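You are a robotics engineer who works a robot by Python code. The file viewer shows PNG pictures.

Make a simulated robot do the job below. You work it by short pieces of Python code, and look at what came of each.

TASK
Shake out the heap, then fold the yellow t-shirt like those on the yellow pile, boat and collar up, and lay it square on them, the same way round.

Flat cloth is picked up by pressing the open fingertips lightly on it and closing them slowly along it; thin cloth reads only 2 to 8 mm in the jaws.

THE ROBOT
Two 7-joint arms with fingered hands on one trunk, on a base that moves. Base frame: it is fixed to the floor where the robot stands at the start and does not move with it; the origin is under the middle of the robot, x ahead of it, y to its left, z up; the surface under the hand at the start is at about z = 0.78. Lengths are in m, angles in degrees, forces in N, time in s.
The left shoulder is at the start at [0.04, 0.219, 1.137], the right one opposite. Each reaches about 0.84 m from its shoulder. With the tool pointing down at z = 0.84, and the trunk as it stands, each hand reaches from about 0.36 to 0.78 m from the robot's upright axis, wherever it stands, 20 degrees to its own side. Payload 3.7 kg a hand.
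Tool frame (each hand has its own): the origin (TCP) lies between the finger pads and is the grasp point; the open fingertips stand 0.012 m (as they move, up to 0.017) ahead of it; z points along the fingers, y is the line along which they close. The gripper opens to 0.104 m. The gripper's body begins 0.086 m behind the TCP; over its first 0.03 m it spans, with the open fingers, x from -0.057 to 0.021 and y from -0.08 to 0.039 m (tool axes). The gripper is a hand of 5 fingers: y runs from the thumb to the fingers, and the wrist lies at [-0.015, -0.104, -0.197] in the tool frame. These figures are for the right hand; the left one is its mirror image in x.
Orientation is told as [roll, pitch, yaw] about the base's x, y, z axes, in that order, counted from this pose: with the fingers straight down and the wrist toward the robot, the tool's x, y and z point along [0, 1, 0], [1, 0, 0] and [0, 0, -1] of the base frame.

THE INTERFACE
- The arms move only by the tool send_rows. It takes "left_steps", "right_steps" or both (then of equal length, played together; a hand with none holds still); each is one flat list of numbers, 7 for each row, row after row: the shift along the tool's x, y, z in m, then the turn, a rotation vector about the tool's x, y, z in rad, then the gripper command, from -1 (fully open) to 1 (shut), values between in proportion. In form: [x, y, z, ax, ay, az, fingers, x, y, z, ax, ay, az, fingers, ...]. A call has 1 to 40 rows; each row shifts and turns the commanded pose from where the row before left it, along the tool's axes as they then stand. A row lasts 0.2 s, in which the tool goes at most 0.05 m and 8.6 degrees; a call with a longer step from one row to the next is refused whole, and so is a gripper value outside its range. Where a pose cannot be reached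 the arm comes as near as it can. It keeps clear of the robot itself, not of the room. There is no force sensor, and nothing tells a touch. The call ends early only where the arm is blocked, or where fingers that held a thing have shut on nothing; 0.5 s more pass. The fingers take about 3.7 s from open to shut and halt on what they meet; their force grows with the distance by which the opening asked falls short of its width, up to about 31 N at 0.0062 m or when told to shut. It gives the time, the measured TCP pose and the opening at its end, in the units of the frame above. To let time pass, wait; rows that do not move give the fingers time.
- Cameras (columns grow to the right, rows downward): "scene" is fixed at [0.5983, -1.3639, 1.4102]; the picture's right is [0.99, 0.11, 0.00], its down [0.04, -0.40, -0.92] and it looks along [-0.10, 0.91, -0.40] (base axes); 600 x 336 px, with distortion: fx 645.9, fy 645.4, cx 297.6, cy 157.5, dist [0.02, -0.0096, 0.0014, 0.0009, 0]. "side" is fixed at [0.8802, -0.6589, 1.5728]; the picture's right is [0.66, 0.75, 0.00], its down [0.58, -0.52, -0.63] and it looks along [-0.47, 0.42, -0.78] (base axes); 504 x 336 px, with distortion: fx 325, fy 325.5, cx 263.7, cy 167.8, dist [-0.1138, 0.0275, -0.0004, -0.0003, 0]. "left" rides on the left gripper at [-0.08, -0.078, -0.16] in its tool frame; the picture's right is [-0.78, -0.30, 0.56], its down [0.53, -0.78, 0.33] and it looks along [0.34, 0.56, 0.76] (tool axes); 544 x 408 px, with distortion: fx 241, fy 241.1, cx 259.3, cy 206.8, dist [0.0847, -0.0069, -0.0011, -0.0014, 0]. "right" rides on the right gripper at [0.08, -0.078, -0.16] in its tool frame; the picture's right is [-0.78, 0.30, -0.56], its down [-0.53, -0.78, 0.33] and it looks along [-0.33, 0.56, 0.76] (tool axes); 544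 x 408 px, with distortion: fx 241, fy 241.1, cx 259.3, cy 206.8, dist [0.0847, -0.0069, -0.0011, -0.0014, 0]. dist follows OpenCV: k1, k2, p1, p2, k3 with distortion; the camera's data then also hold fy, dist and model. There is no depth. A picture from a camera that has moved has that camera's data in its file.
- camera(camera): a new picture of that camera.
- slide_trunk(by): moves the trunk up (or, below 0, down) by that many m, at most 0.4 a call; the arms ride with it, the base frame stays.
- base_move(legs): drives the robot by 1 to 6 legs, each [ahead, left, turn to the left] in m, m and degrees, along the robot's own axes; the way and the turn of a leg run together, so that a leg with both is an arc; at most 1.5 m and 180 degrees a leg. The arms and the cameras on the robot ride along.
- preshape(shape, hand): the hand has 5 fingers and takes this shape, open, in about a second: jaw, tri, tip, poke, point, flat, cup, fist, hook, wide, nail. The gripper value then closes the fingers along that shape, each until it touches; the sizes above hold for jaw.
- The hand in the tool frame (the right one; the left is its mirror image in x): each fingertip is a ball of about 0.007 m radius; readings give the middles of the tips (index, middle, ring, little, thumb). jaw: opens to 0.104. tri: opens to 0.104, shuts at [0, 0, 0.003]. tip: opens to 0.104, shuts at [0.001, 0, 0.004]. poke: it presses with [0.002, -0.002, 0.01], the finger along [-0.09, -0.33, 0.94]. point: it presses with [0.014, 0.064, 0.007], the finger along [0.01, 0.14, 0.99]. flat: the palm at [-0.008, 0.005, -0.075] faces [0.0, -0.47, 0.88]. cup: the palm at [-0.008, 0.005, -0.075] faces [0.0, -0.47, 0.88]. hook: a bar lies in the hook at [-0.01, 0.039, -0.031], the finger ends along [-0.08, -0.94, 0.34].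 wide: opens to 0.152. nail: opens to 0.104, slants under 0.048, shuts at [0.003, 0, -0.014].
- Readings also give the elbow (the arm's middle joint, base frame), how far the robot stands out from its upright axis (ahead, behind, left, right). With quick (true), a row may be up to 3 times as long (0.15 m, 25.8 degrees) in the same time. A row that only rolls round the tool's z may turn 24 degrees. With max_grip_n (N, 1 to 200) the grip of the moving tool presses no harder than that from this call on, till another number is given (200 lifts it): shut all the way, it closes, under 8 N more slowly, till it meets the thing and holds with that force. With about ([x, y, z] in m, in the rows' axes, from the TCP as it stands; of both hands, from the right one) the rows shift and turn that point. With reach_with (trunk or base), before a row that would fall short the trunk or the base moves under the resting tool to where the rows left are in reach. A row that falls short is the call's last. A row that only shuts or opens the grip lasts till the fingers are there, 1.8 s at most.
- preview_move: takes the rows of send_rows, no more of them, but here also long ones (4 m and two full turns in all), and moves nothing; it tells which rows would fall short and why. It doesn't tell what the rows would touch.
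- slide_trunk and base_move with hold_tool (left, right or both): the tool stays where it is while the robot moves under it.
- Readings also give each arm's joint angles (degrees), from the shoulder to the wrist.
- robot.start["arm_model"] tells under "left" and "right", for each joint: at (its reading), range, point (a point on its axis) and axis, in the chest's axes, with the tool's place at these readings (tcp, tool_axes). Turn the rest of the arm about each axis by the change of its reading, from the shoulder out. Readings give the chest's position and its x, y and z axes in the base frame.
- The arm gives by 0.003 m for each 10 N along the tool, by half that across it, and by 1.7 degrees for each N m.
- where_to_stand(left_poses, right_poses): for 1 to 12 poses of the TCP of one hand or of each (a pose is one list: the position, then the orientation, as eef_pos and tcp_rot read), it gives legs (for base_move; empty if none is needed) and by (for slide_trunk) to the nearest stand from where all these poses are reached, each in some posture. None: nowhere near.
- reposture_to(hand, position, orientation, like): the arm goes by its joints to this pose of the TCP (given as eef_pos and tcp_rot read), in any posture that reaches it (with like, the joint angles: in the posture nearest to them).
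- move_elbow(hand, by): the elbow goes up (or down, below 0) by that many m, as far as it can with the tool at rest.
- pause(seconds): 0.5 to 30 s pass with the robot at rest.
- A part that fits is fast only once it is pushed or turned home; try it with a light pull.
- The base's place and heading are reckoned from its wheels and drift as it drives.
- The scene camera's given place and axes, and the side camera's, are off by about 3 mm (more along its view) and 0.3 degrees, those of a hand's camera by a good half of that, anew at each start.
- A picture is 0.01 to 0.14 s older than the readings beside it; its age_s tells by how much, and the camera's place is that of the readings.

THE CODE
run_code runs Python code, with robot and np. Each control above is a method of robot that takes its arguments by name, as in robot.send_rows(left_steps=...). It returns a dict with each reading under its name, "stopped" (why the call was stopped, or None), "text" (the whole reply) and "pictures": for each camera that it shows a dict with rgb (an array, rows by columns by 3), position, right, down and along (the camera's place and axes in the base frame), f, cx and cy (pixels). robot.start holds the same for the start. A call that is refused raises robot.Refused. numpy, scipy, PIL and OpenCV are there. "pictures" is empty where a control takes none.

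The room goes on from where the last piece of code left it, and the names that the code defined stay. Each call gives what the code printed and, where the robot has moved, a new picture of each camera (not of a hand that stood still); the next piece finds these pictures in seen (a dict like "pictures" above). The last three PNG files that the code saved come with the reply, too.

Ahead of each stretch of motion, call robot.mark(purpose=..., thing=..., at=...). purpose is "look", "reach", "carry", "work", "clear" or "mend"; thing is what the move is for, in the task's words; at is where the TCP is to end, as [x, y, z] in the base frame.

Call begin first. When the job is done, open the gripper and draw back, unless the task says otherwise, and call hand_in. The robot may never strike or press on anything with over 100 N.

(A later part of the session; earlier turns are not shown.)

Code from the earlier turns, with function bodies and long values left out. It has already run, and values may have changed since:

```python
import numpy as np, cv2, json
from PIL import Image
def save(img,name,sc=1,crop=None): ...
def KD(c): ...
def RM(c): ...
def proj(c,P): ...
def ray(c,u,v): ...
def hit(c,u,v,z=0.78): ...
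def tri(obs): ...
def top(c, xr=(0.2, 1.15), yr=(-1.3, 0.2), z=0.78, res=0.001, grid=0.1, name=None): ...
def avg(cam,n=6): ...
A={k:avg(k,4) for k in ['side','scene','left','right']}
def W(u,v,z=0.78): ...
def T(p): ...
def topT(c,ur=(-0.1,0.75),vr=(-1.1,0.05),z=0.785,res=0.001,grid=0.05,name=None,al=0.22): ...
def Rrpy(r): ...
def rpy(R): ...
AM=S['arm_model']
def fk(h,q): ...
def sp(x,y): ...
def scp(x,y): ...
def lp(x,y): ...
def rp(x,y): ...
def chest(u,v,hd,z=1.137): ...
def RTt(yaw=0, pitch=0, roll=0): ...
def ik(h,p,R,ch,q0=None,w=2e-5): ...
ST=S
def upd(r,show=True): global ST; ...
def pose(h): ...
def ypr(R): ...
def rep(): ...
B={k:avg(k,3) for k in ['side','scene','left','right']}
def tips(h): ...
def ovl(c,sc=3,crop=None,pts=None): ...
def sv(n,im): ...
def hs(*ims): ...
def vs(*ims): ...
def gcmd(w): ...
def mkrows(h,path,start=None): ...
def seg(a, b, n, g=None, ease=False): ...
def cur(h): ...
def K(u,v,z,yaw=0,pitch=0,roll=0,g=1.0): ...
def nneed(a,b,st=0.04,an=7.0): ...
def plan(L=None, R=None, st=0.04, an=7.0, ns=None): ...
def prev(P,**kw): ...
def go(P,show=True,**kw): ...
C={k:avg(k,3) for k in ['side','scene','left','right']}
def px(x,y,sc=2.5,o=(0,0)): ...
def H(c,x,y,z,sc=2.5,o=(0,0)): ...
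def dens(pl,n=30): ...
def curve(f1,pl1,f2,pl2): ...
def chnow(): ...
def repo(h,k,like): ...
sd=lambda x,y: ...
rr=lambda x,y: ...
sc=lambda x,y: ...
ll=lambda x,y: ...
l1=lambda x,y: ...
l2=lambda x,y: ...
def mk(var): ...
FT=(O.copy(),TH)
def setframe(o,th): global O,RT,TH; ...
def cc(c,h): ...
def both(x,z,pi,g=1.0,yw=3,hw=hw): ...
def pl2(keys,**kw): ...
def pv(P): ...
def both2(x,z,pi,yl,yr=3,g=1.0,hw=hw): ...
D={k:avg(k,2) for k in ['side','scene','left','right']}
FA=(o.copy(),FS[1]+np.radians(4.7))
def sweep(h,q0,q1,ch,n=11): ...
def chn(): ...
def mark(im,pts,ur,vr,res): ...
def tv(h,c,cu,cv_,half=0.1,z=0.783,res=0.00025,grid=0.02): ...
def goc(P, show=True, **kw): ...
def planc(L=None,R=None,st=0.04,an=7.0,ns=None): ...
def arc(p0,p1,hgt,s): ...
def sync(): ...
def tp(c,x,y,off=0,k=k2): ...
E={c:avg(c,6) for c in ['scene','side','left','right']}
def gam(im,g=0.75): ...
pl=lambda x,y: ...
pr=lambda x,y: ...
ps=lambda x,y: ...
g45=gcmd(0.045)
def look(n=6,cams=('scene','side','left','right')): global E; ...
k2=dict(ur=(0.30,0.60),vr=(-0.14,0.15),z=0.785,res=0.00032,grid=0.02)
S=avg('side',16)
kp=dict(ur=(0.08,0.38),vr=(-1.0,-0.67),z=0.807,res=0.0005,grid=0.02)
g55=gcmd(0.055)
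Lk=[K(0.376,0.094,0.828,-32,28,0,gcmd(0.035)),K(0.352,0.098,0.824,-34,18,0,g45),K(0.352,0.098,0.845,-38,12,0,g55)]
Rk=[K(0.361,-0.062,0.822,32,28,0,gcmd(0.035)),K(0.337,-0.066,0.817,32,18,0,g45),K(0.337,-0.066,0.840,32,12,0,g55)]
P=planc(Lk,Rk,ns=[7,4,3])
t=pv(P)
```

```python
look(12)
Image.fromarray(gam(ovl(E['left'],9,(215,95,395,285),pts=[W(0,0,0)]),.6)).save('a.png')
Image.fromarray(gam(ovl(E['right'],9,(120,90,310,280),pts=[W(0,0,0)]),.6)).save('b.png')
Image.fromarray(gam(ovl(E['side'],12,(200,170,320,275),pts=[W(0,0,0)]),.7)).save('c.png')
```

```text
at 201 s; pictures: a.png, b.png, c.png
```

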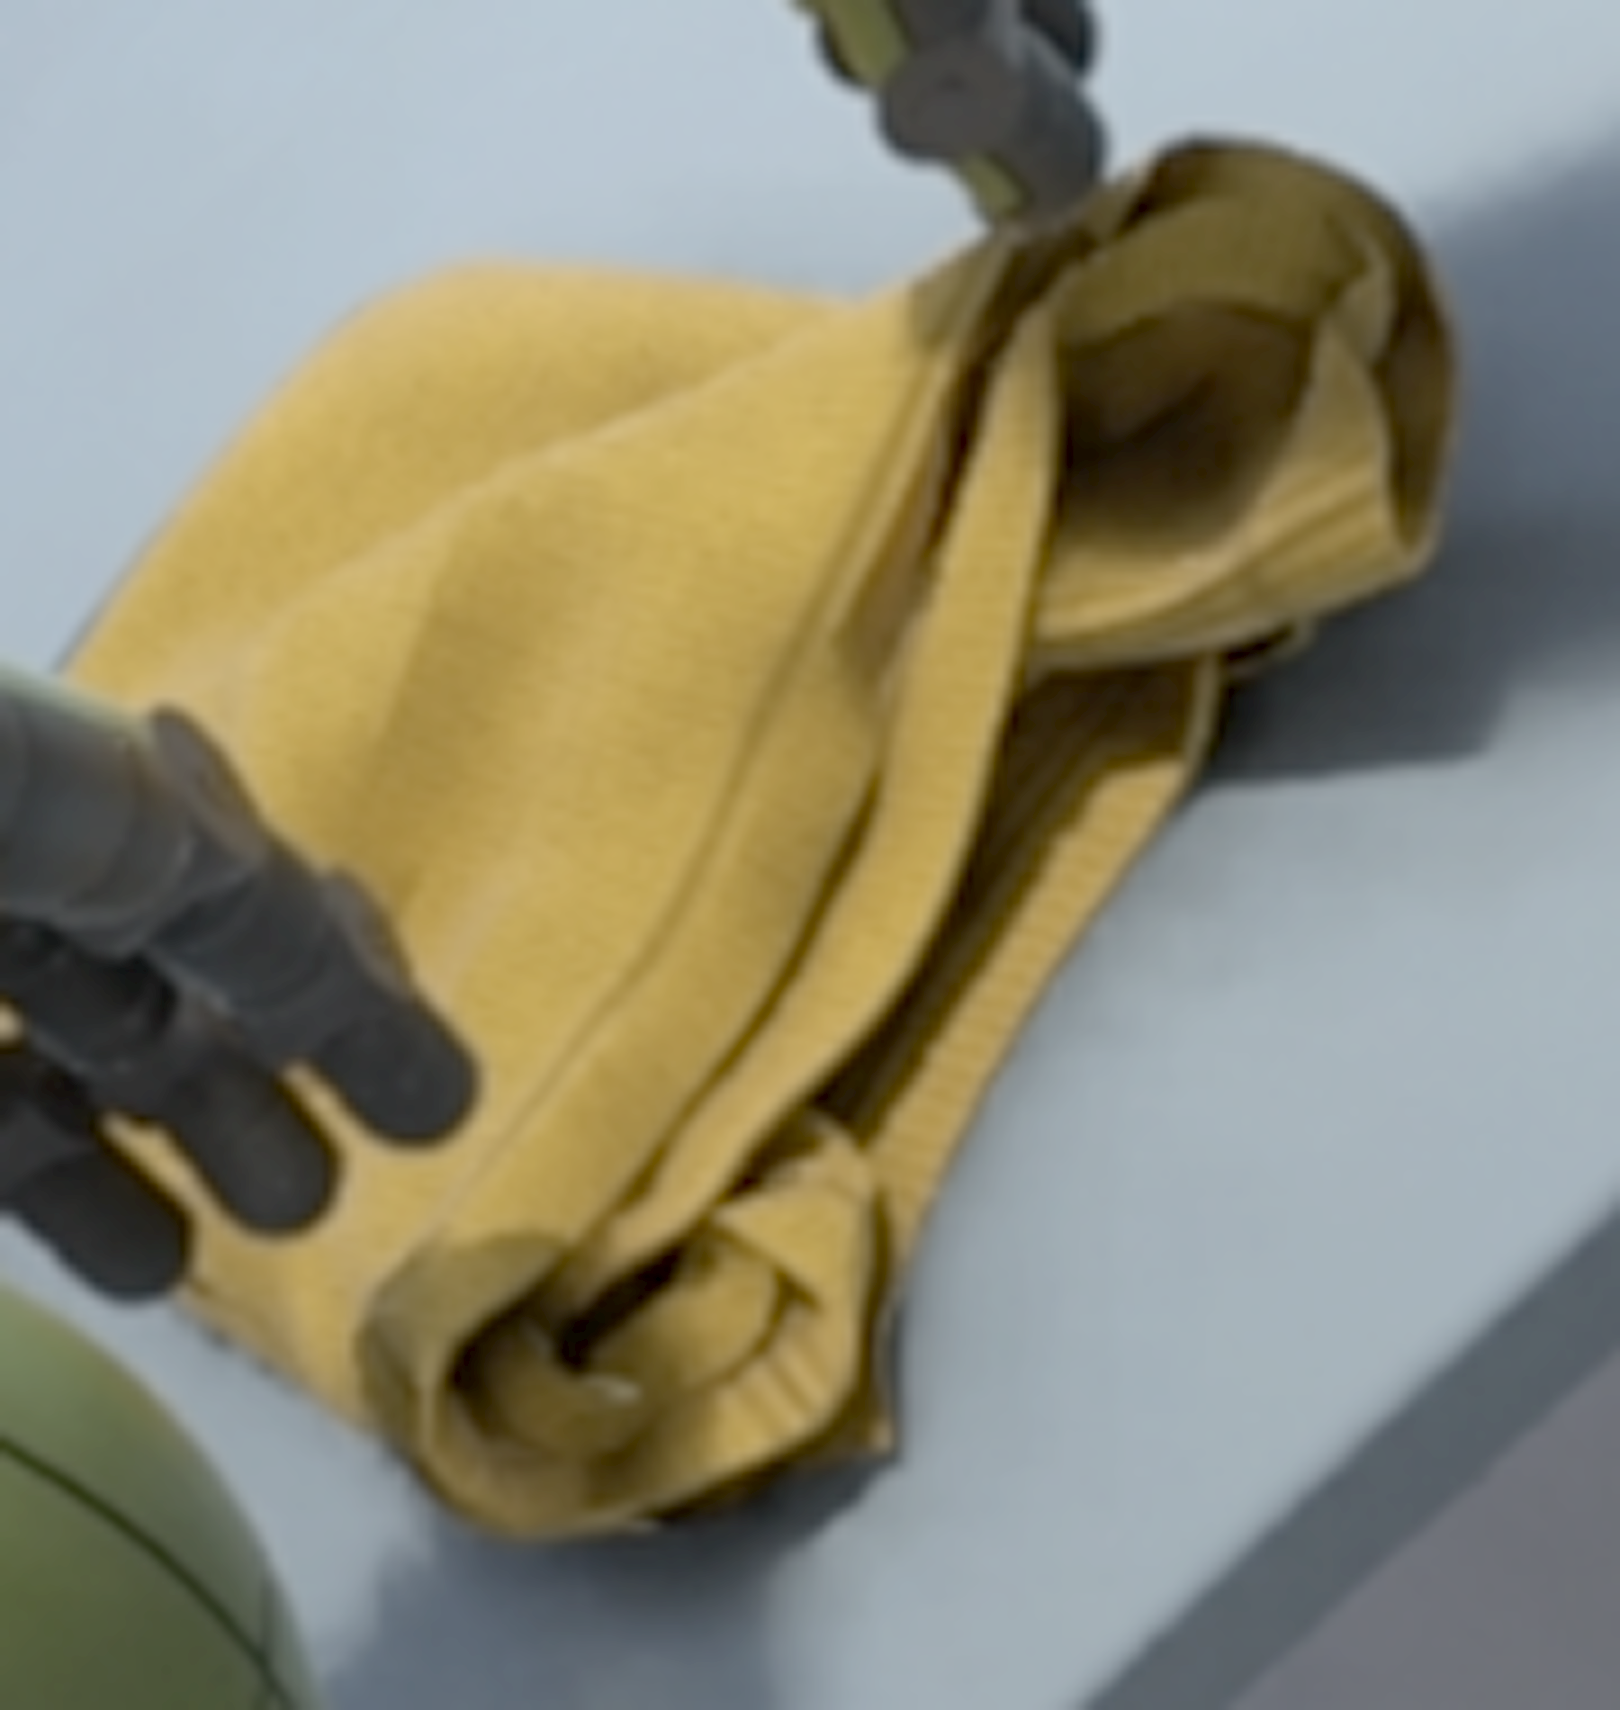

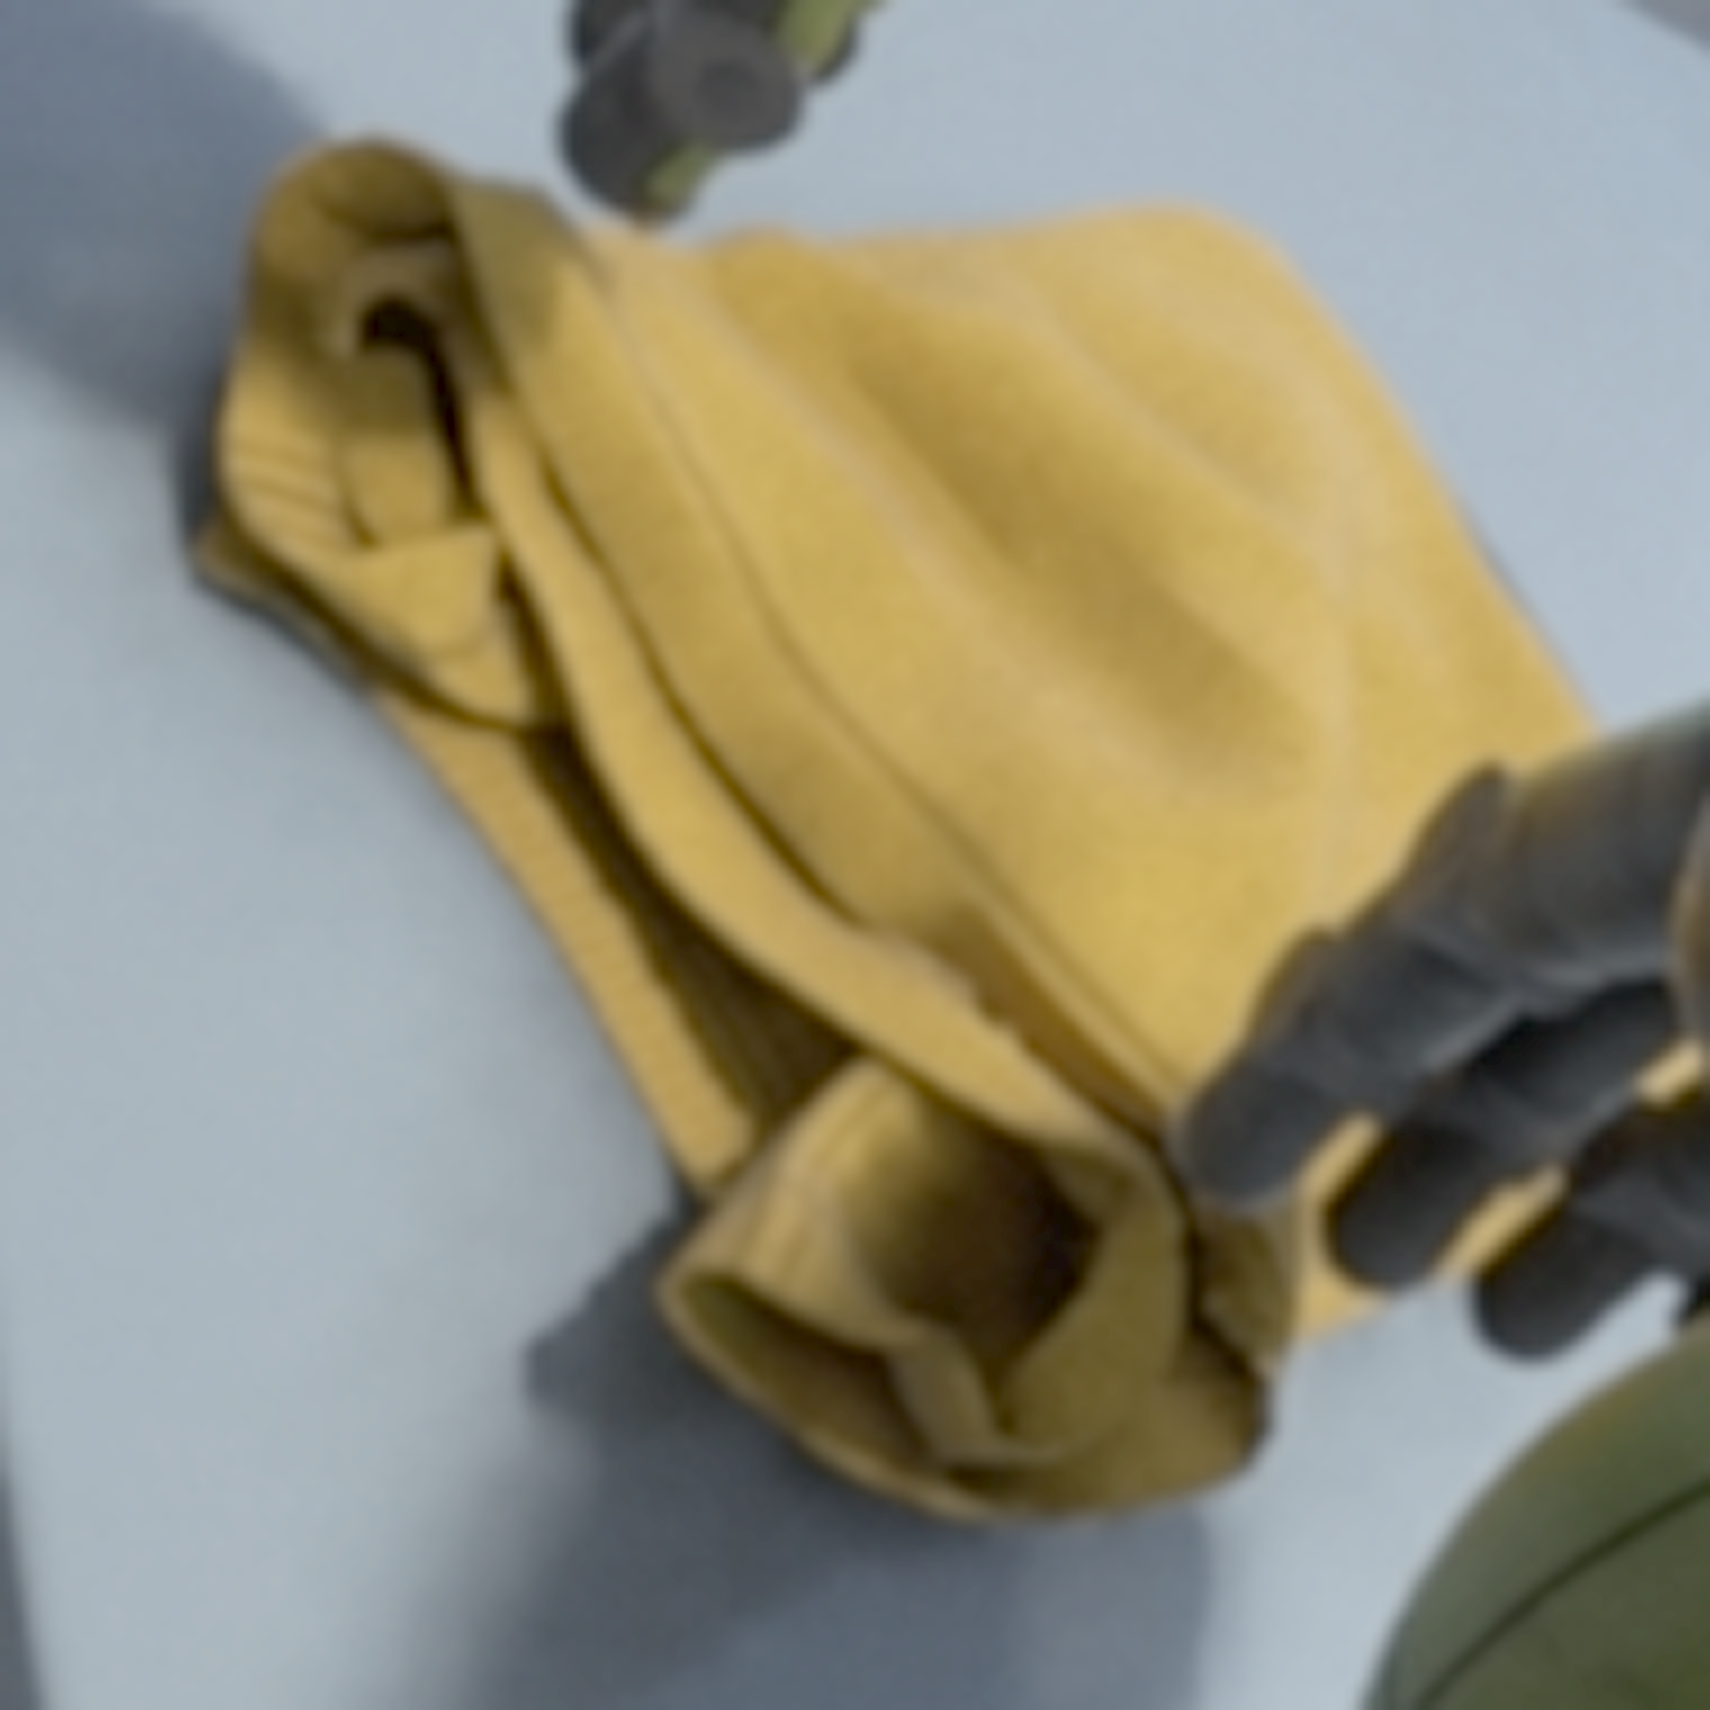

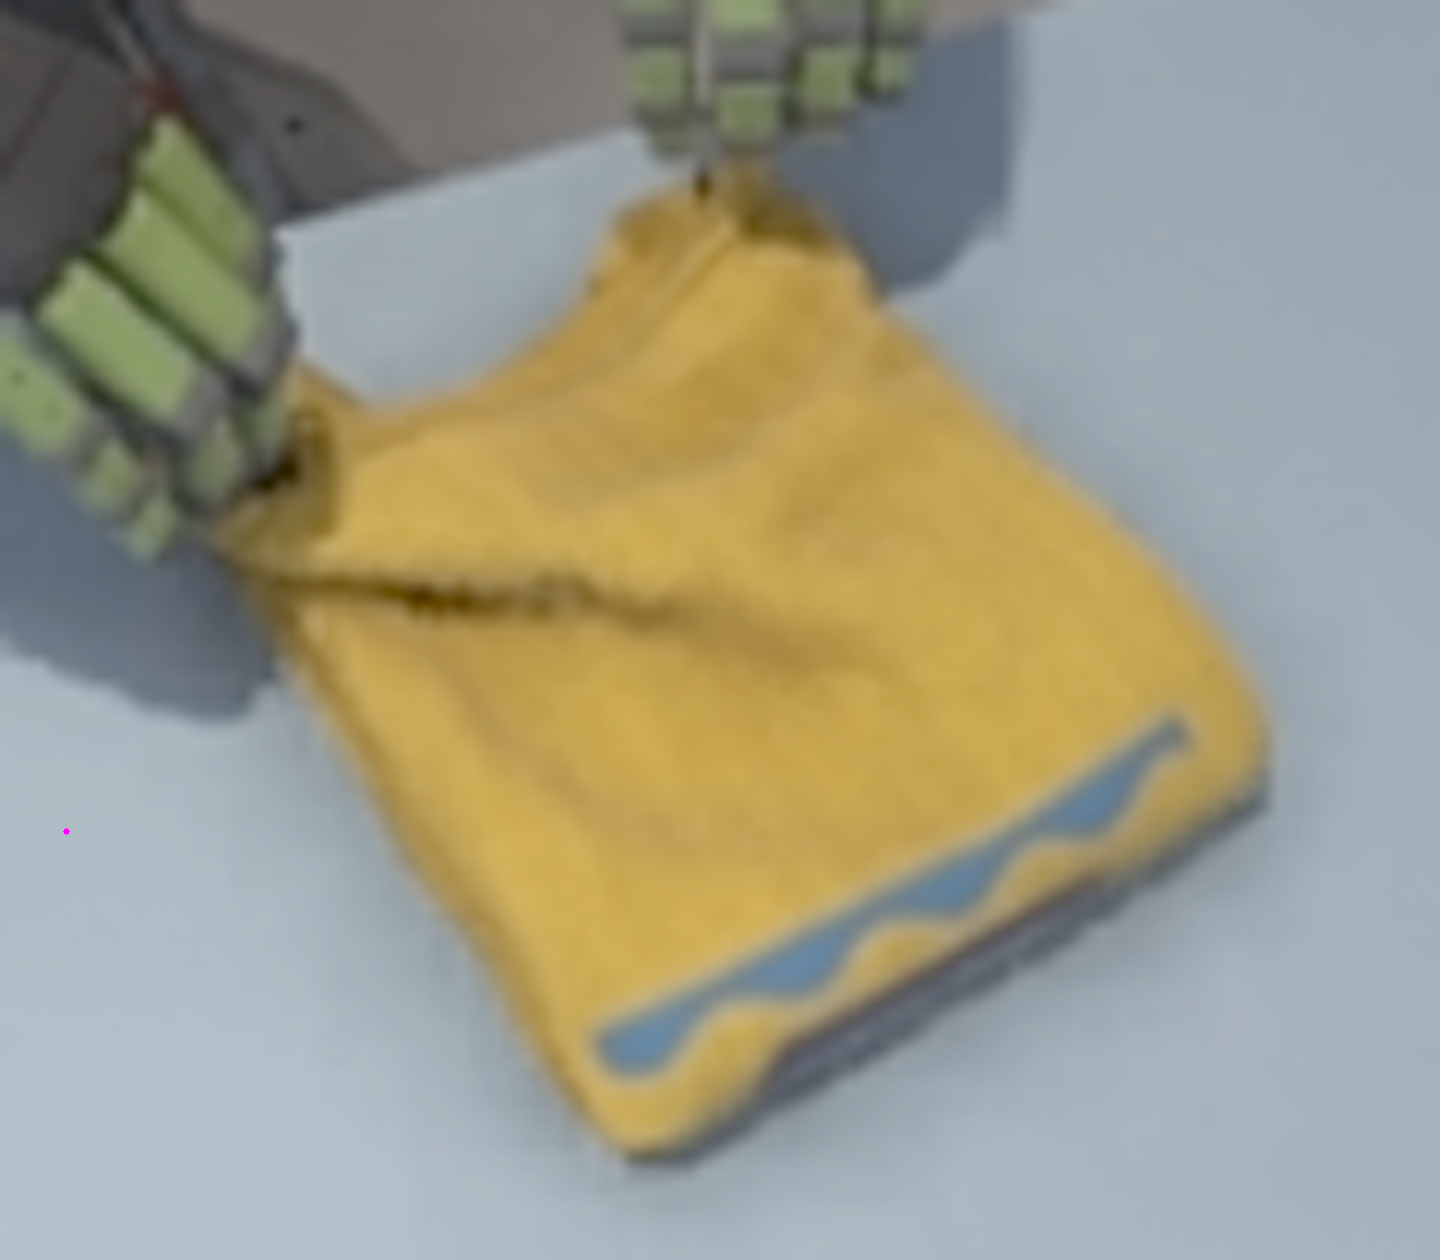

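```python
cl,cr=cc(E['left'],'left'),cc(E['right'],'right')
pl=lambda x,y:(cl,*px(x,y,9,(215,95))); pr=lambda x,y:(cr,*px(x,y,9,(120,90))); ps=lambda x,y:(E['side'],*px(x,y,12,(200,170)))
pc=lambda x,y:(E['scene'],*px(x,y,7,(200,160)))
for n,o in dict(Rtip=[pl(1420,570),pr(660,1290),pc(362,612)],Rtop=[pl(1050,290),pr(1130,1150)],Rout=[pl(1180,150),pr(1270,1400)],Lcollar=[pl(893,1448),pr(197,555)],Lflap=[pl(715,1215),pr(497,535)],Lseam=[pl(810,1420),pr(230,460)],Lout=[pl(500,1535),pr(360,145)],Ltop=[pl(450,1370),pr(450,190)],hemdent=[pl(835,640),pr(960,905)],collarR=[pl(1180,765),pr(705,1180)],
  waveR=[ps(600,1045),pc(1112,795)],waveL=[ps(1178,715),pc(1240,480)],foldR=[ps(640,1155),pc(1190,880)],ridge=[pl(520,470),ps(570,580),pc(860,520)]).items():
    p,e=tri(o); print(n,T(p).round(3),e)
```

```text
Rtip [ 0.327 -0.034  0.81 ] [0.0016, 0.0026, 0.0035]
Rtop [ 0.365 -0.049  0.833] [0.0009, 0.0009]
Rout [ 0.369 -0.077  0.824] [0.0003, 0.0003]
Lcollar [0.347 0.064 0.784] [0.0003, 0.0003]
Lflap [0.37  0.052 0.8  ] [0.0005, 0.0005]
Lseam [0.349 0.067 0.796] [0.0006, 0.0006]
Lout [0.371 0.093 0.811] [0.0037, 0.0037]
Ltop [0.375 0.082 0.82 ] [0.0002, 0.0002]
hemdent [ 0.382 -0.013  0.817] [0.0012, 0.0012]
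collarR [ 0.357 -0.022  0.784] [0.0004, 0.0004]
waveR [ 0.522 -0.082  0.806] [0.0033, 0.0033]
waveL [0.548 0.061 0.812] [0.002, 0.002]
foldR [ 0.54  -0.087  0.788] [0.0027, 0.0027]
ridge [ 0.447 -0.025  0.834] [0.0093, 0.0022, 0.0105]
at 201 s; pictures: none, as the robot has not moved
```

```python
print('right cam table corners')
setframe(*FT)
print('base in FT',T(np.r_[ST['robot x, y, heading'][:2],0]).round(3))
# far-right table corner seen by the left camera earlier: use latest pictures
for c,nm in ((E['left'],'left'),):
    pass
import time
res=[]
t0=time.time()
for hd in (25,40,55):
  for bu in (-0.21,-0.28):
    for bv in (-0.9,-1.0,-1.1):
        ch=chest(bu,bv,hd,1.137); out=[];ok=True
        for h,yaw,pts in (('left',56,[(0.165,-0.96,1.02),(0.145,-0.757,0.84)]),('right',124,[(0.295,-0.945,1.02),(0.275,-0.745,0.84)])):
            q0=np.array(ST[h+'_joint angles'])
            for p in pts:
                k=K(*p,yaw,0,0); q,e,js=ik(h,k[0],k[1],ch,q0); 
                el=ch[1].T@(js[3]-ch[0])
                out.append((h[0],round(e,3),q.round().astype(int).tolist(),el.round(2).tolist())); ok&=e<0.002
        if ok: 
            print(hd,bu,bv)
            for o in out: print('   ',o)
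print(time.time()-t0)
setframe(*FA)
```

```text
right cam table corners
base in FT [-0.322 -0.502  0.   ]
25 -0.21 -1.0
    ('l', np.float64(0.0), [109, -15, -89, 93, 82, -112, 134], [0.32, 0.12, 0.1])
    ('l', np.float64(0.0), [69, 22, -88, 115, 37, -112, 116], [0.32, 0.32, -0.11])
    ('r', np.float64(0.0), [76, 39, -51, 84, 107, -97, -52], [0.29, -0.41, -0.05])
    ('r', np.float64(0.0), [67, 7, -60, 52, 89, -78, -64], [0.33, -0.24, -0.11])
40 -0.21 -1.1
    ('l', np.float64(0.0), [101, -12, -84, 94, 68, -112, 116], [0.34, 0.14, 0.06])
    ('l', np.float64(0.0), [46, 11, -56, 102, 9, -106, 70], [0.27, 0.27, -0.21])
    ('r', np.float64(0.0), [76, 48, -53, 88, 106, -90, -44], [0.26, -0.44, -0.04])
    ('r', np.float64(0.0), [68, 12, -58, 46, 87, -74, -61], [0.34, -0.26, -0.11])
4.46445631980896
at 201 s; pictures: none, as the robot has not moved
```

```python
setframe(*FT)
ims=[]
kk=dict(ur=(-0.6,0.9),vr=(-2.0,0.2),z=0.78,res=0.004,grid=0.1)
for c in (E['left'],A['right'],B['right'],B['left'],C['left'],D['left']):
    im=topT(c,**kk)
    # mask points behind the camera
    ims.append(im)
Image.fromarray(np.vstack([np.hstack(ims[:3]),np.hstack(ims[3:])])).save('a.png')
t0=time.time()
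for hd in (35,50,65):
  for bu in (-0.21,-0.27):
    for bv in (-1.0,-1.08,-1.16):
        ch=chest(bu,bv,hd,1.22); out=[];ok=True
        for h,yaw,pts in (('left',46,[(0.165,-0.96,1.02,15),(0.145,-0.757,0.84,0)]),('right',121,[(0.295,-0.945,1.02,10),(0.275,-0.745,0.84,0)])):
            q0=np.array(ST[h+'_joint angles'])
            for p in pts:
                k=K(*p[:3],yaw,p[3],0); q,e,js=ik(h,k[0],k[1],ch,q0); 
                el=ch[1].T@(js[3]-ch[0])
                out.append((h[0],float(round(e,3)),q.round().astype(int).tolist(),el.round(2).tolist())); ok&=e<0.002
        if ok: 
            print(hd,bu,bv)
            for o in out: print('   ',o)
setframe(*FA)
```

```text
35 -0.21 -1.08
    ('l', 0.0, [94, -13, -99, 106, 50, -112, 125], [0.34, 0.13, 0.02])
    ('l', 0.0, [34, 18, -57, 103, 4, -92, 67], [0.22, 0.3, -0.25])
    ('r', 0.0, [60, 48, -49, 87, 107, -79, -55], [0.24, -0.44, -0.1])
    ('r', 0.0, [63, 2, -56, 32, 84, -67, -71], [0.33, -0.21, -0.13])
50 -0.21 -1.16
    ('l', 0.0, [70, -11, -84, 103, 19, -112, 89], [0.33, 0.14, -0.1])
    ('l', 0.0, [44, 8, -60, 83, 12, -78, 54], [0.27, 0.25, -0.22])
    ('r', 0.0, [59, 61, -51, 92, 110, -68, -50], [0.19, -0.49, -0.07])
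    ('r', 0.0, [63, 11, -53, 30, 85, -64, -68], [0.33, -0.26, -0.13])
at 201 s; pictures: a.png
```

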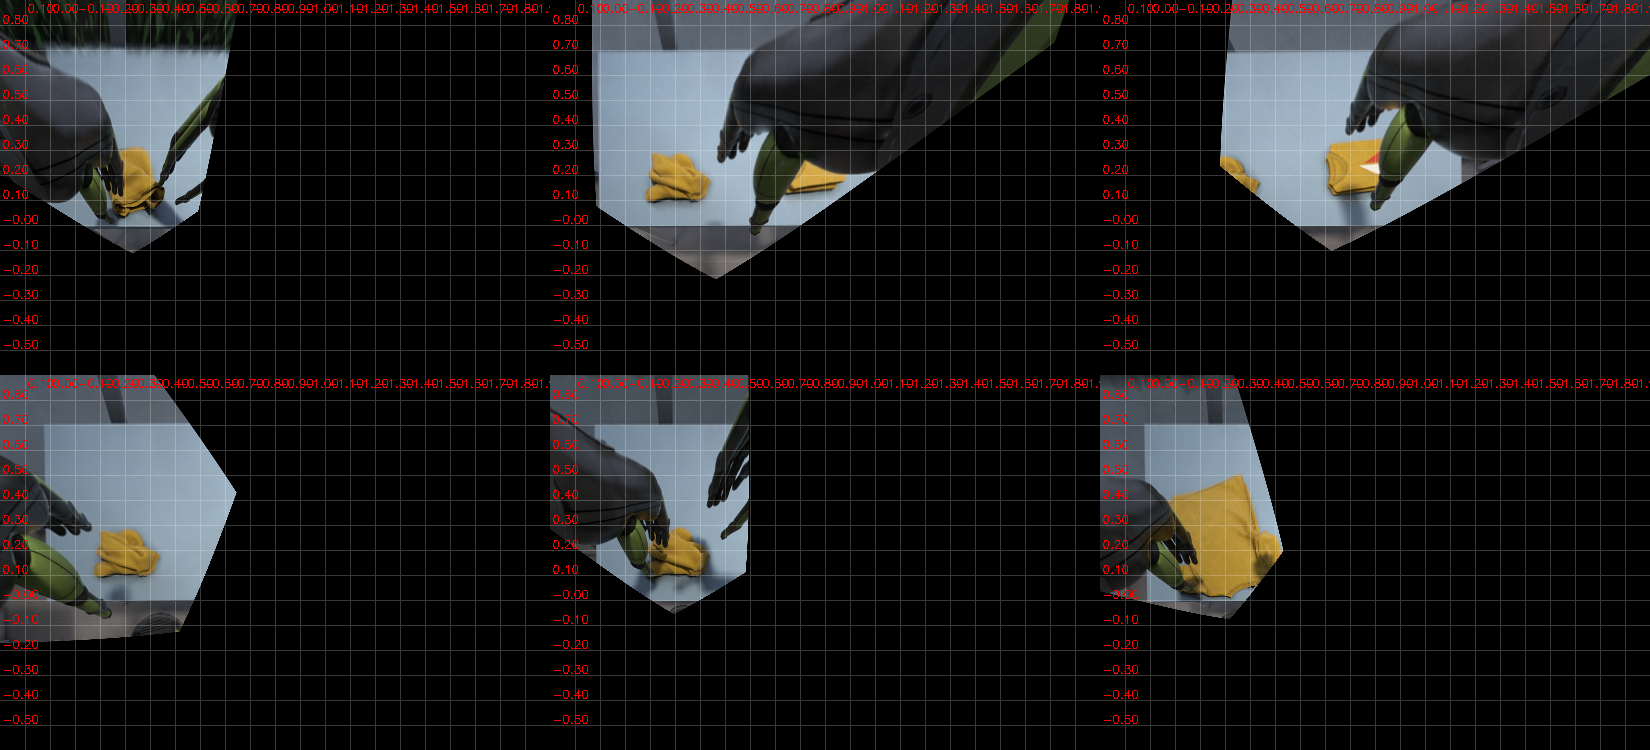

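```python
setframe(*FT)
print('left front leg foot',T(hit(A['left'],*px(655,447,1.7),0.0)).round(3),T(hit(A['right'],*px(1012-925,357,1.7),0.0)).round(3))
print('tri',T(tri([(A['left'],*px(655,447,1.7)),(A['right'],*px(1012-925,357,1.7))])[0]).round(3))
print('table left corner',T(hit(A['left'],*px(520,383,1.7),0.78)).round(3))
print('table right end',T(hit(B['right'],*px(920,895,2.5),0.78)).round(3),T(hit(B['right'],*px(897,1015,2.5),0.78)).round(3))
print('thing on floor',T(hit(B['right'],*px(960,990,2.5),0.0)).round(3))
for z in (0.1,0.2,0.3):
    print(z,[hit(A['left'],*px(x,y,1.7),z).round(3)[:2].tolist() for x,y in ((622,680),(640,612),(680,578),(725,566),(800,575),(870,600),(920,635))])
print(robot.start['stands out'], robot.start['robot x, y, heading'])
setframe(*FA)
Image.fromarray(gam(ovl(A['side'],6,(170,60,340,220),pts=[[np.cos(a)*r,np.sin(a)*r,z] for a in np.linspace(0,6.28,24) for r,z in ((0.25,0.2),)]),.5)).save('a.png')
Image.fromarray(gam(ovl(A['left'],5,(330,280,544,408),pts=[[np.cos(a)*r,np.sin(a)*r,z] for a in np.linspace(-1.5,1.5,14) for r,z in ((0.25,0.2),)]),.5)).save('b.png')
```

```text
left front leg foot [ 0.042 -0.037  0.   ] [ 0.042 -0.052  0.   ]
tri [ 0.055 -0.027 -0.08 ]
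table left corner [0.002 0.006 0.78 ]
table right end [ 0.272 -1.247  0.78 ] [ 0.172 -1.246  0.78 ]
thing on floor [ 0.683 -2.423  0.   ]
0.1 [[0.135, 0.255], [0.231, 0.152], [0.265, 0.04], [0.262, -0.052], [0.216, -0.157], [0.16, -0.222], [0.106, -0.246]]
0.2 [[0.148, 0.221], [0.236, 0.128], [0.267, 0.025], [0.263, -0.059], [0.222, -0.155], [0.171, -0.215], [0.121, -0.236]]
0.3 [[0.16, 0.188], [0.24, 0.103], [0.268, 0.01], [0.265, -0.066], [0.228, -0.152], [0.181, -0.207], [0.136, -0.227]]
[0.43, 0.36, 0.31, 0.59] [0.0038, -0.0012, -0.0]
at 201 s; pictures: a.png, b.png
```

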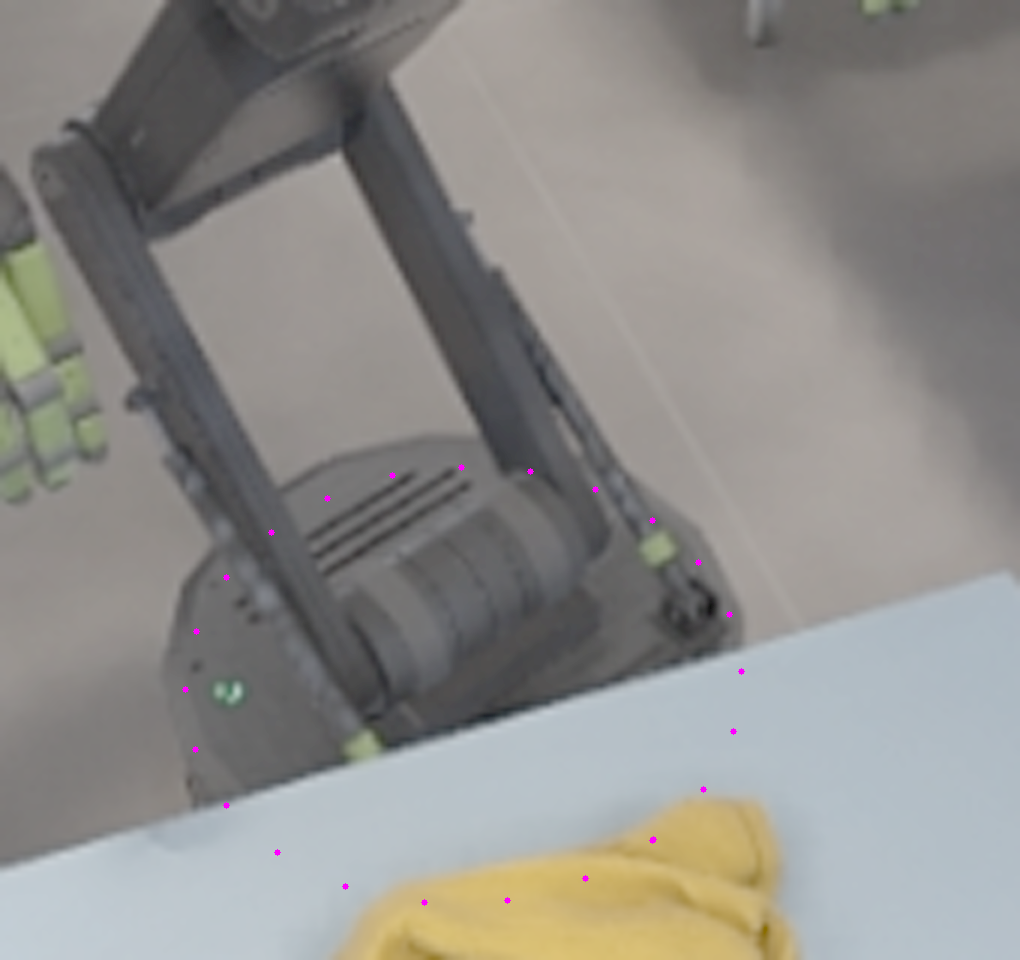

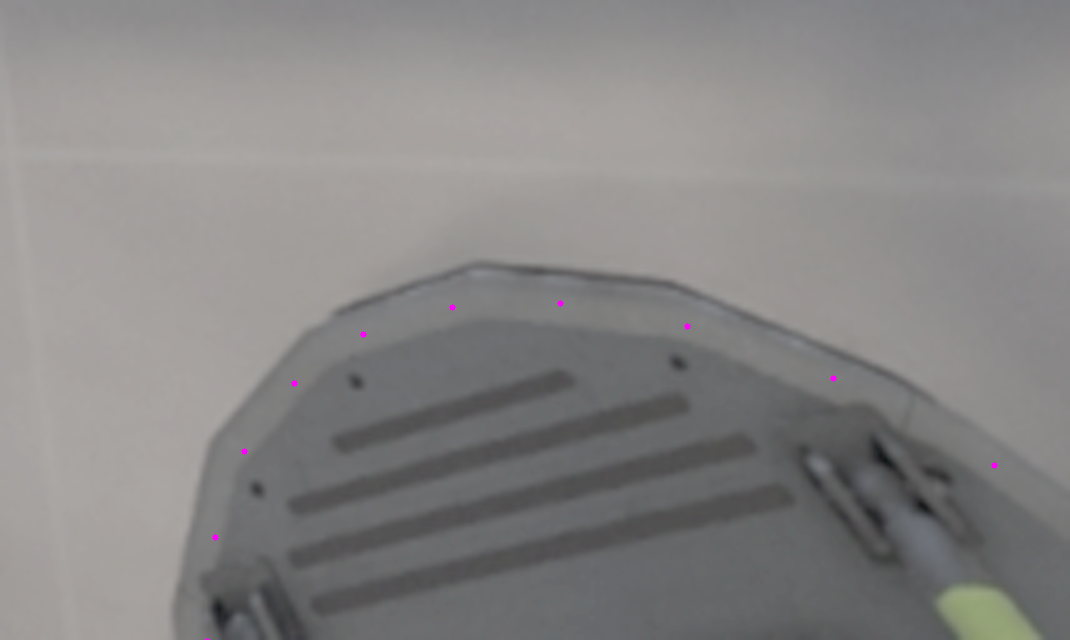

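```python
setframe(*FT)
def test(hd,bu,bv,zc,show=False,ly=58,ry=112):
    ch=chest(bu,bv,hd,zc); out=[];worst=0;mm=99
    for h,pts in (('left',[(0.165,-0.955,1.02,ly-25,20,-10),(0.155,-0.85,0.94,ly-10,8,-12),(0.145,-0.757,0.84,ly,0,-15)]),('right',[(0.295,-0.94,1.02,ry,10,10),(0.285,-0.84,0.94,ry,5,10),(0.275,-0.745,0.84,ry,0,10)])):
        q0=np.array(ST[h+'_joint angles']); rg=np.array(AM[h]['range'])
        for p in pts:
            k=K(*p); q,e,js=ik(h,k[0],k[1],ch,q0); q0=q
            el=ch[1].T@(js[3]-ch[0]); m=np.minimum(q-rg[:,0],rg[:,1]-q).min(); mm=min(mm,m); worst=max(worst,e)
            out.append((h[0],float(round(e,3)),q.round().astype(int).tolist(),el.round(2).tolist()))
    if show:
        for o in out: print('   ',o)
    return worst,mm
for hd in (20,30,40,50):
  for bu,bv in ((-0.21,-0.92),(-0.21,-0.98),(-0.25,-0.98),(-0.25,-1.04),(-0.28,-1.04),(-0.28,-1.10)):
    w,m=test(hd,bu,bv,1.17); print(hd,bu,bv,round(w,3),round(m))
setframe(*FA)
```

```text
20 -0.21 -0.92 0.003 3
20 -0.21 -0.98 0.0 3
20 -0.25 -0.98 0.014 3
20 -0.25 -1.04 0.032 3
20 -0.28 -1.04 0.047 3
20 -0.28 -1.1 0.073 3
30 -0.21 -0.92 0.025 3
30 -0.21 -0.98 0.0 3
30 -0.25 -0.98 0.0 3
30 -0.25 -1.04 0.006 3
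30 -0.28 -1.04 0.022 3
30 -0.28 -1.1 0.047 6
40 -0.21 -0.92 0.05 3
40 -0.21 -0.98 0.01 3
40 -0.25 -0.98 0.013 3
40 -0.25 -1.04 0.0 4
40 -0.28 -1.04 0.0 3
40 -0.28 -1.1 0.022 6
50 -0.21 -0.92 0.073 3
50 -0.21 -0.98 0.034 3
50 -0.25 -0.98 0.041 3
50 -0.25 -1.04 0.003 3
50 -0.28 -1.04 0.011 3
50 -0.28 -1.1 0.0 3
at 201 s; pictures: none, as the robot has not moved
```

```python
g60=gcmd(0.061)
Lk=[K(0.374,0.089,0.848,-42,9,0,g60),K(0.375,0.0887,0.7925,-42,8,0,g60)]
Rk=[K(0.351,-0.042,0.850,22,9,0,g60),K(0.352,-0.041,0.7905,20,8,0,g60)]
P=planc(Lk,Rk,ns=[3,6]); t=pv(P); print(t)
if 'every row' in t:
    robot.mark(purpose='reach',thing='collar end of the folded yellow t-shirt',at=W(0.352,-0.041,0.7905).tolist())
    goc(P)
    for h in ('left','right'): print(h,[T(p).round(4).tolist() for p in tips(h)])
    look(5)
    Image.fromarray(np.hstack([gam(ovl(E['left'],4,(180,70,420,340)),.6),gam(ovl(E['right'],4,(90,70,330,340)),.6)])).save('b.png')
    Image.fromarray(gam(ovl(E['scene'],7,(200,160,430,310)))).save('c.png')
```

```text
every row is in reach
t 203.3 stopped None base [-0.046  0.003] 19.5 chest z 1.107
  left [0.375  0.0892 0.7974] [-42.1   7.9   0.2] w 0.0602 q [35.4, 45.1, -52.9, 123.9, 39.7, -61.3, 23.0] elb [0.14 0.44 0.92]
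  right [ 0.3513 -0.0408  0.7949] [20.1  8.1  0.1] w 0.0602 q [70.5, 36.7, -99.7, 129.0, 19.3, -74.7, 83.4] elb [ 0.24 -0.39  1.02]
left [[0.3993, 0.06, 0.7985], [0.4109, 0.0728, 0.7984], [0.4216, 0.0843, 0.803], [0.4319, 0.095, 0.8147], [0.3488, 0.1141, 0.7894]]
right [[0.3849, -0.0224, 0.7963], [0.39, -0.039, 0.7964], [0.3963, -0.054, 0.799], [0.4004, -0.0672, 0.8121], [0.3168, -0.0535, 0.7866]]
at 204 s; pictures: scene, right, left, side, b.png, c.png
```

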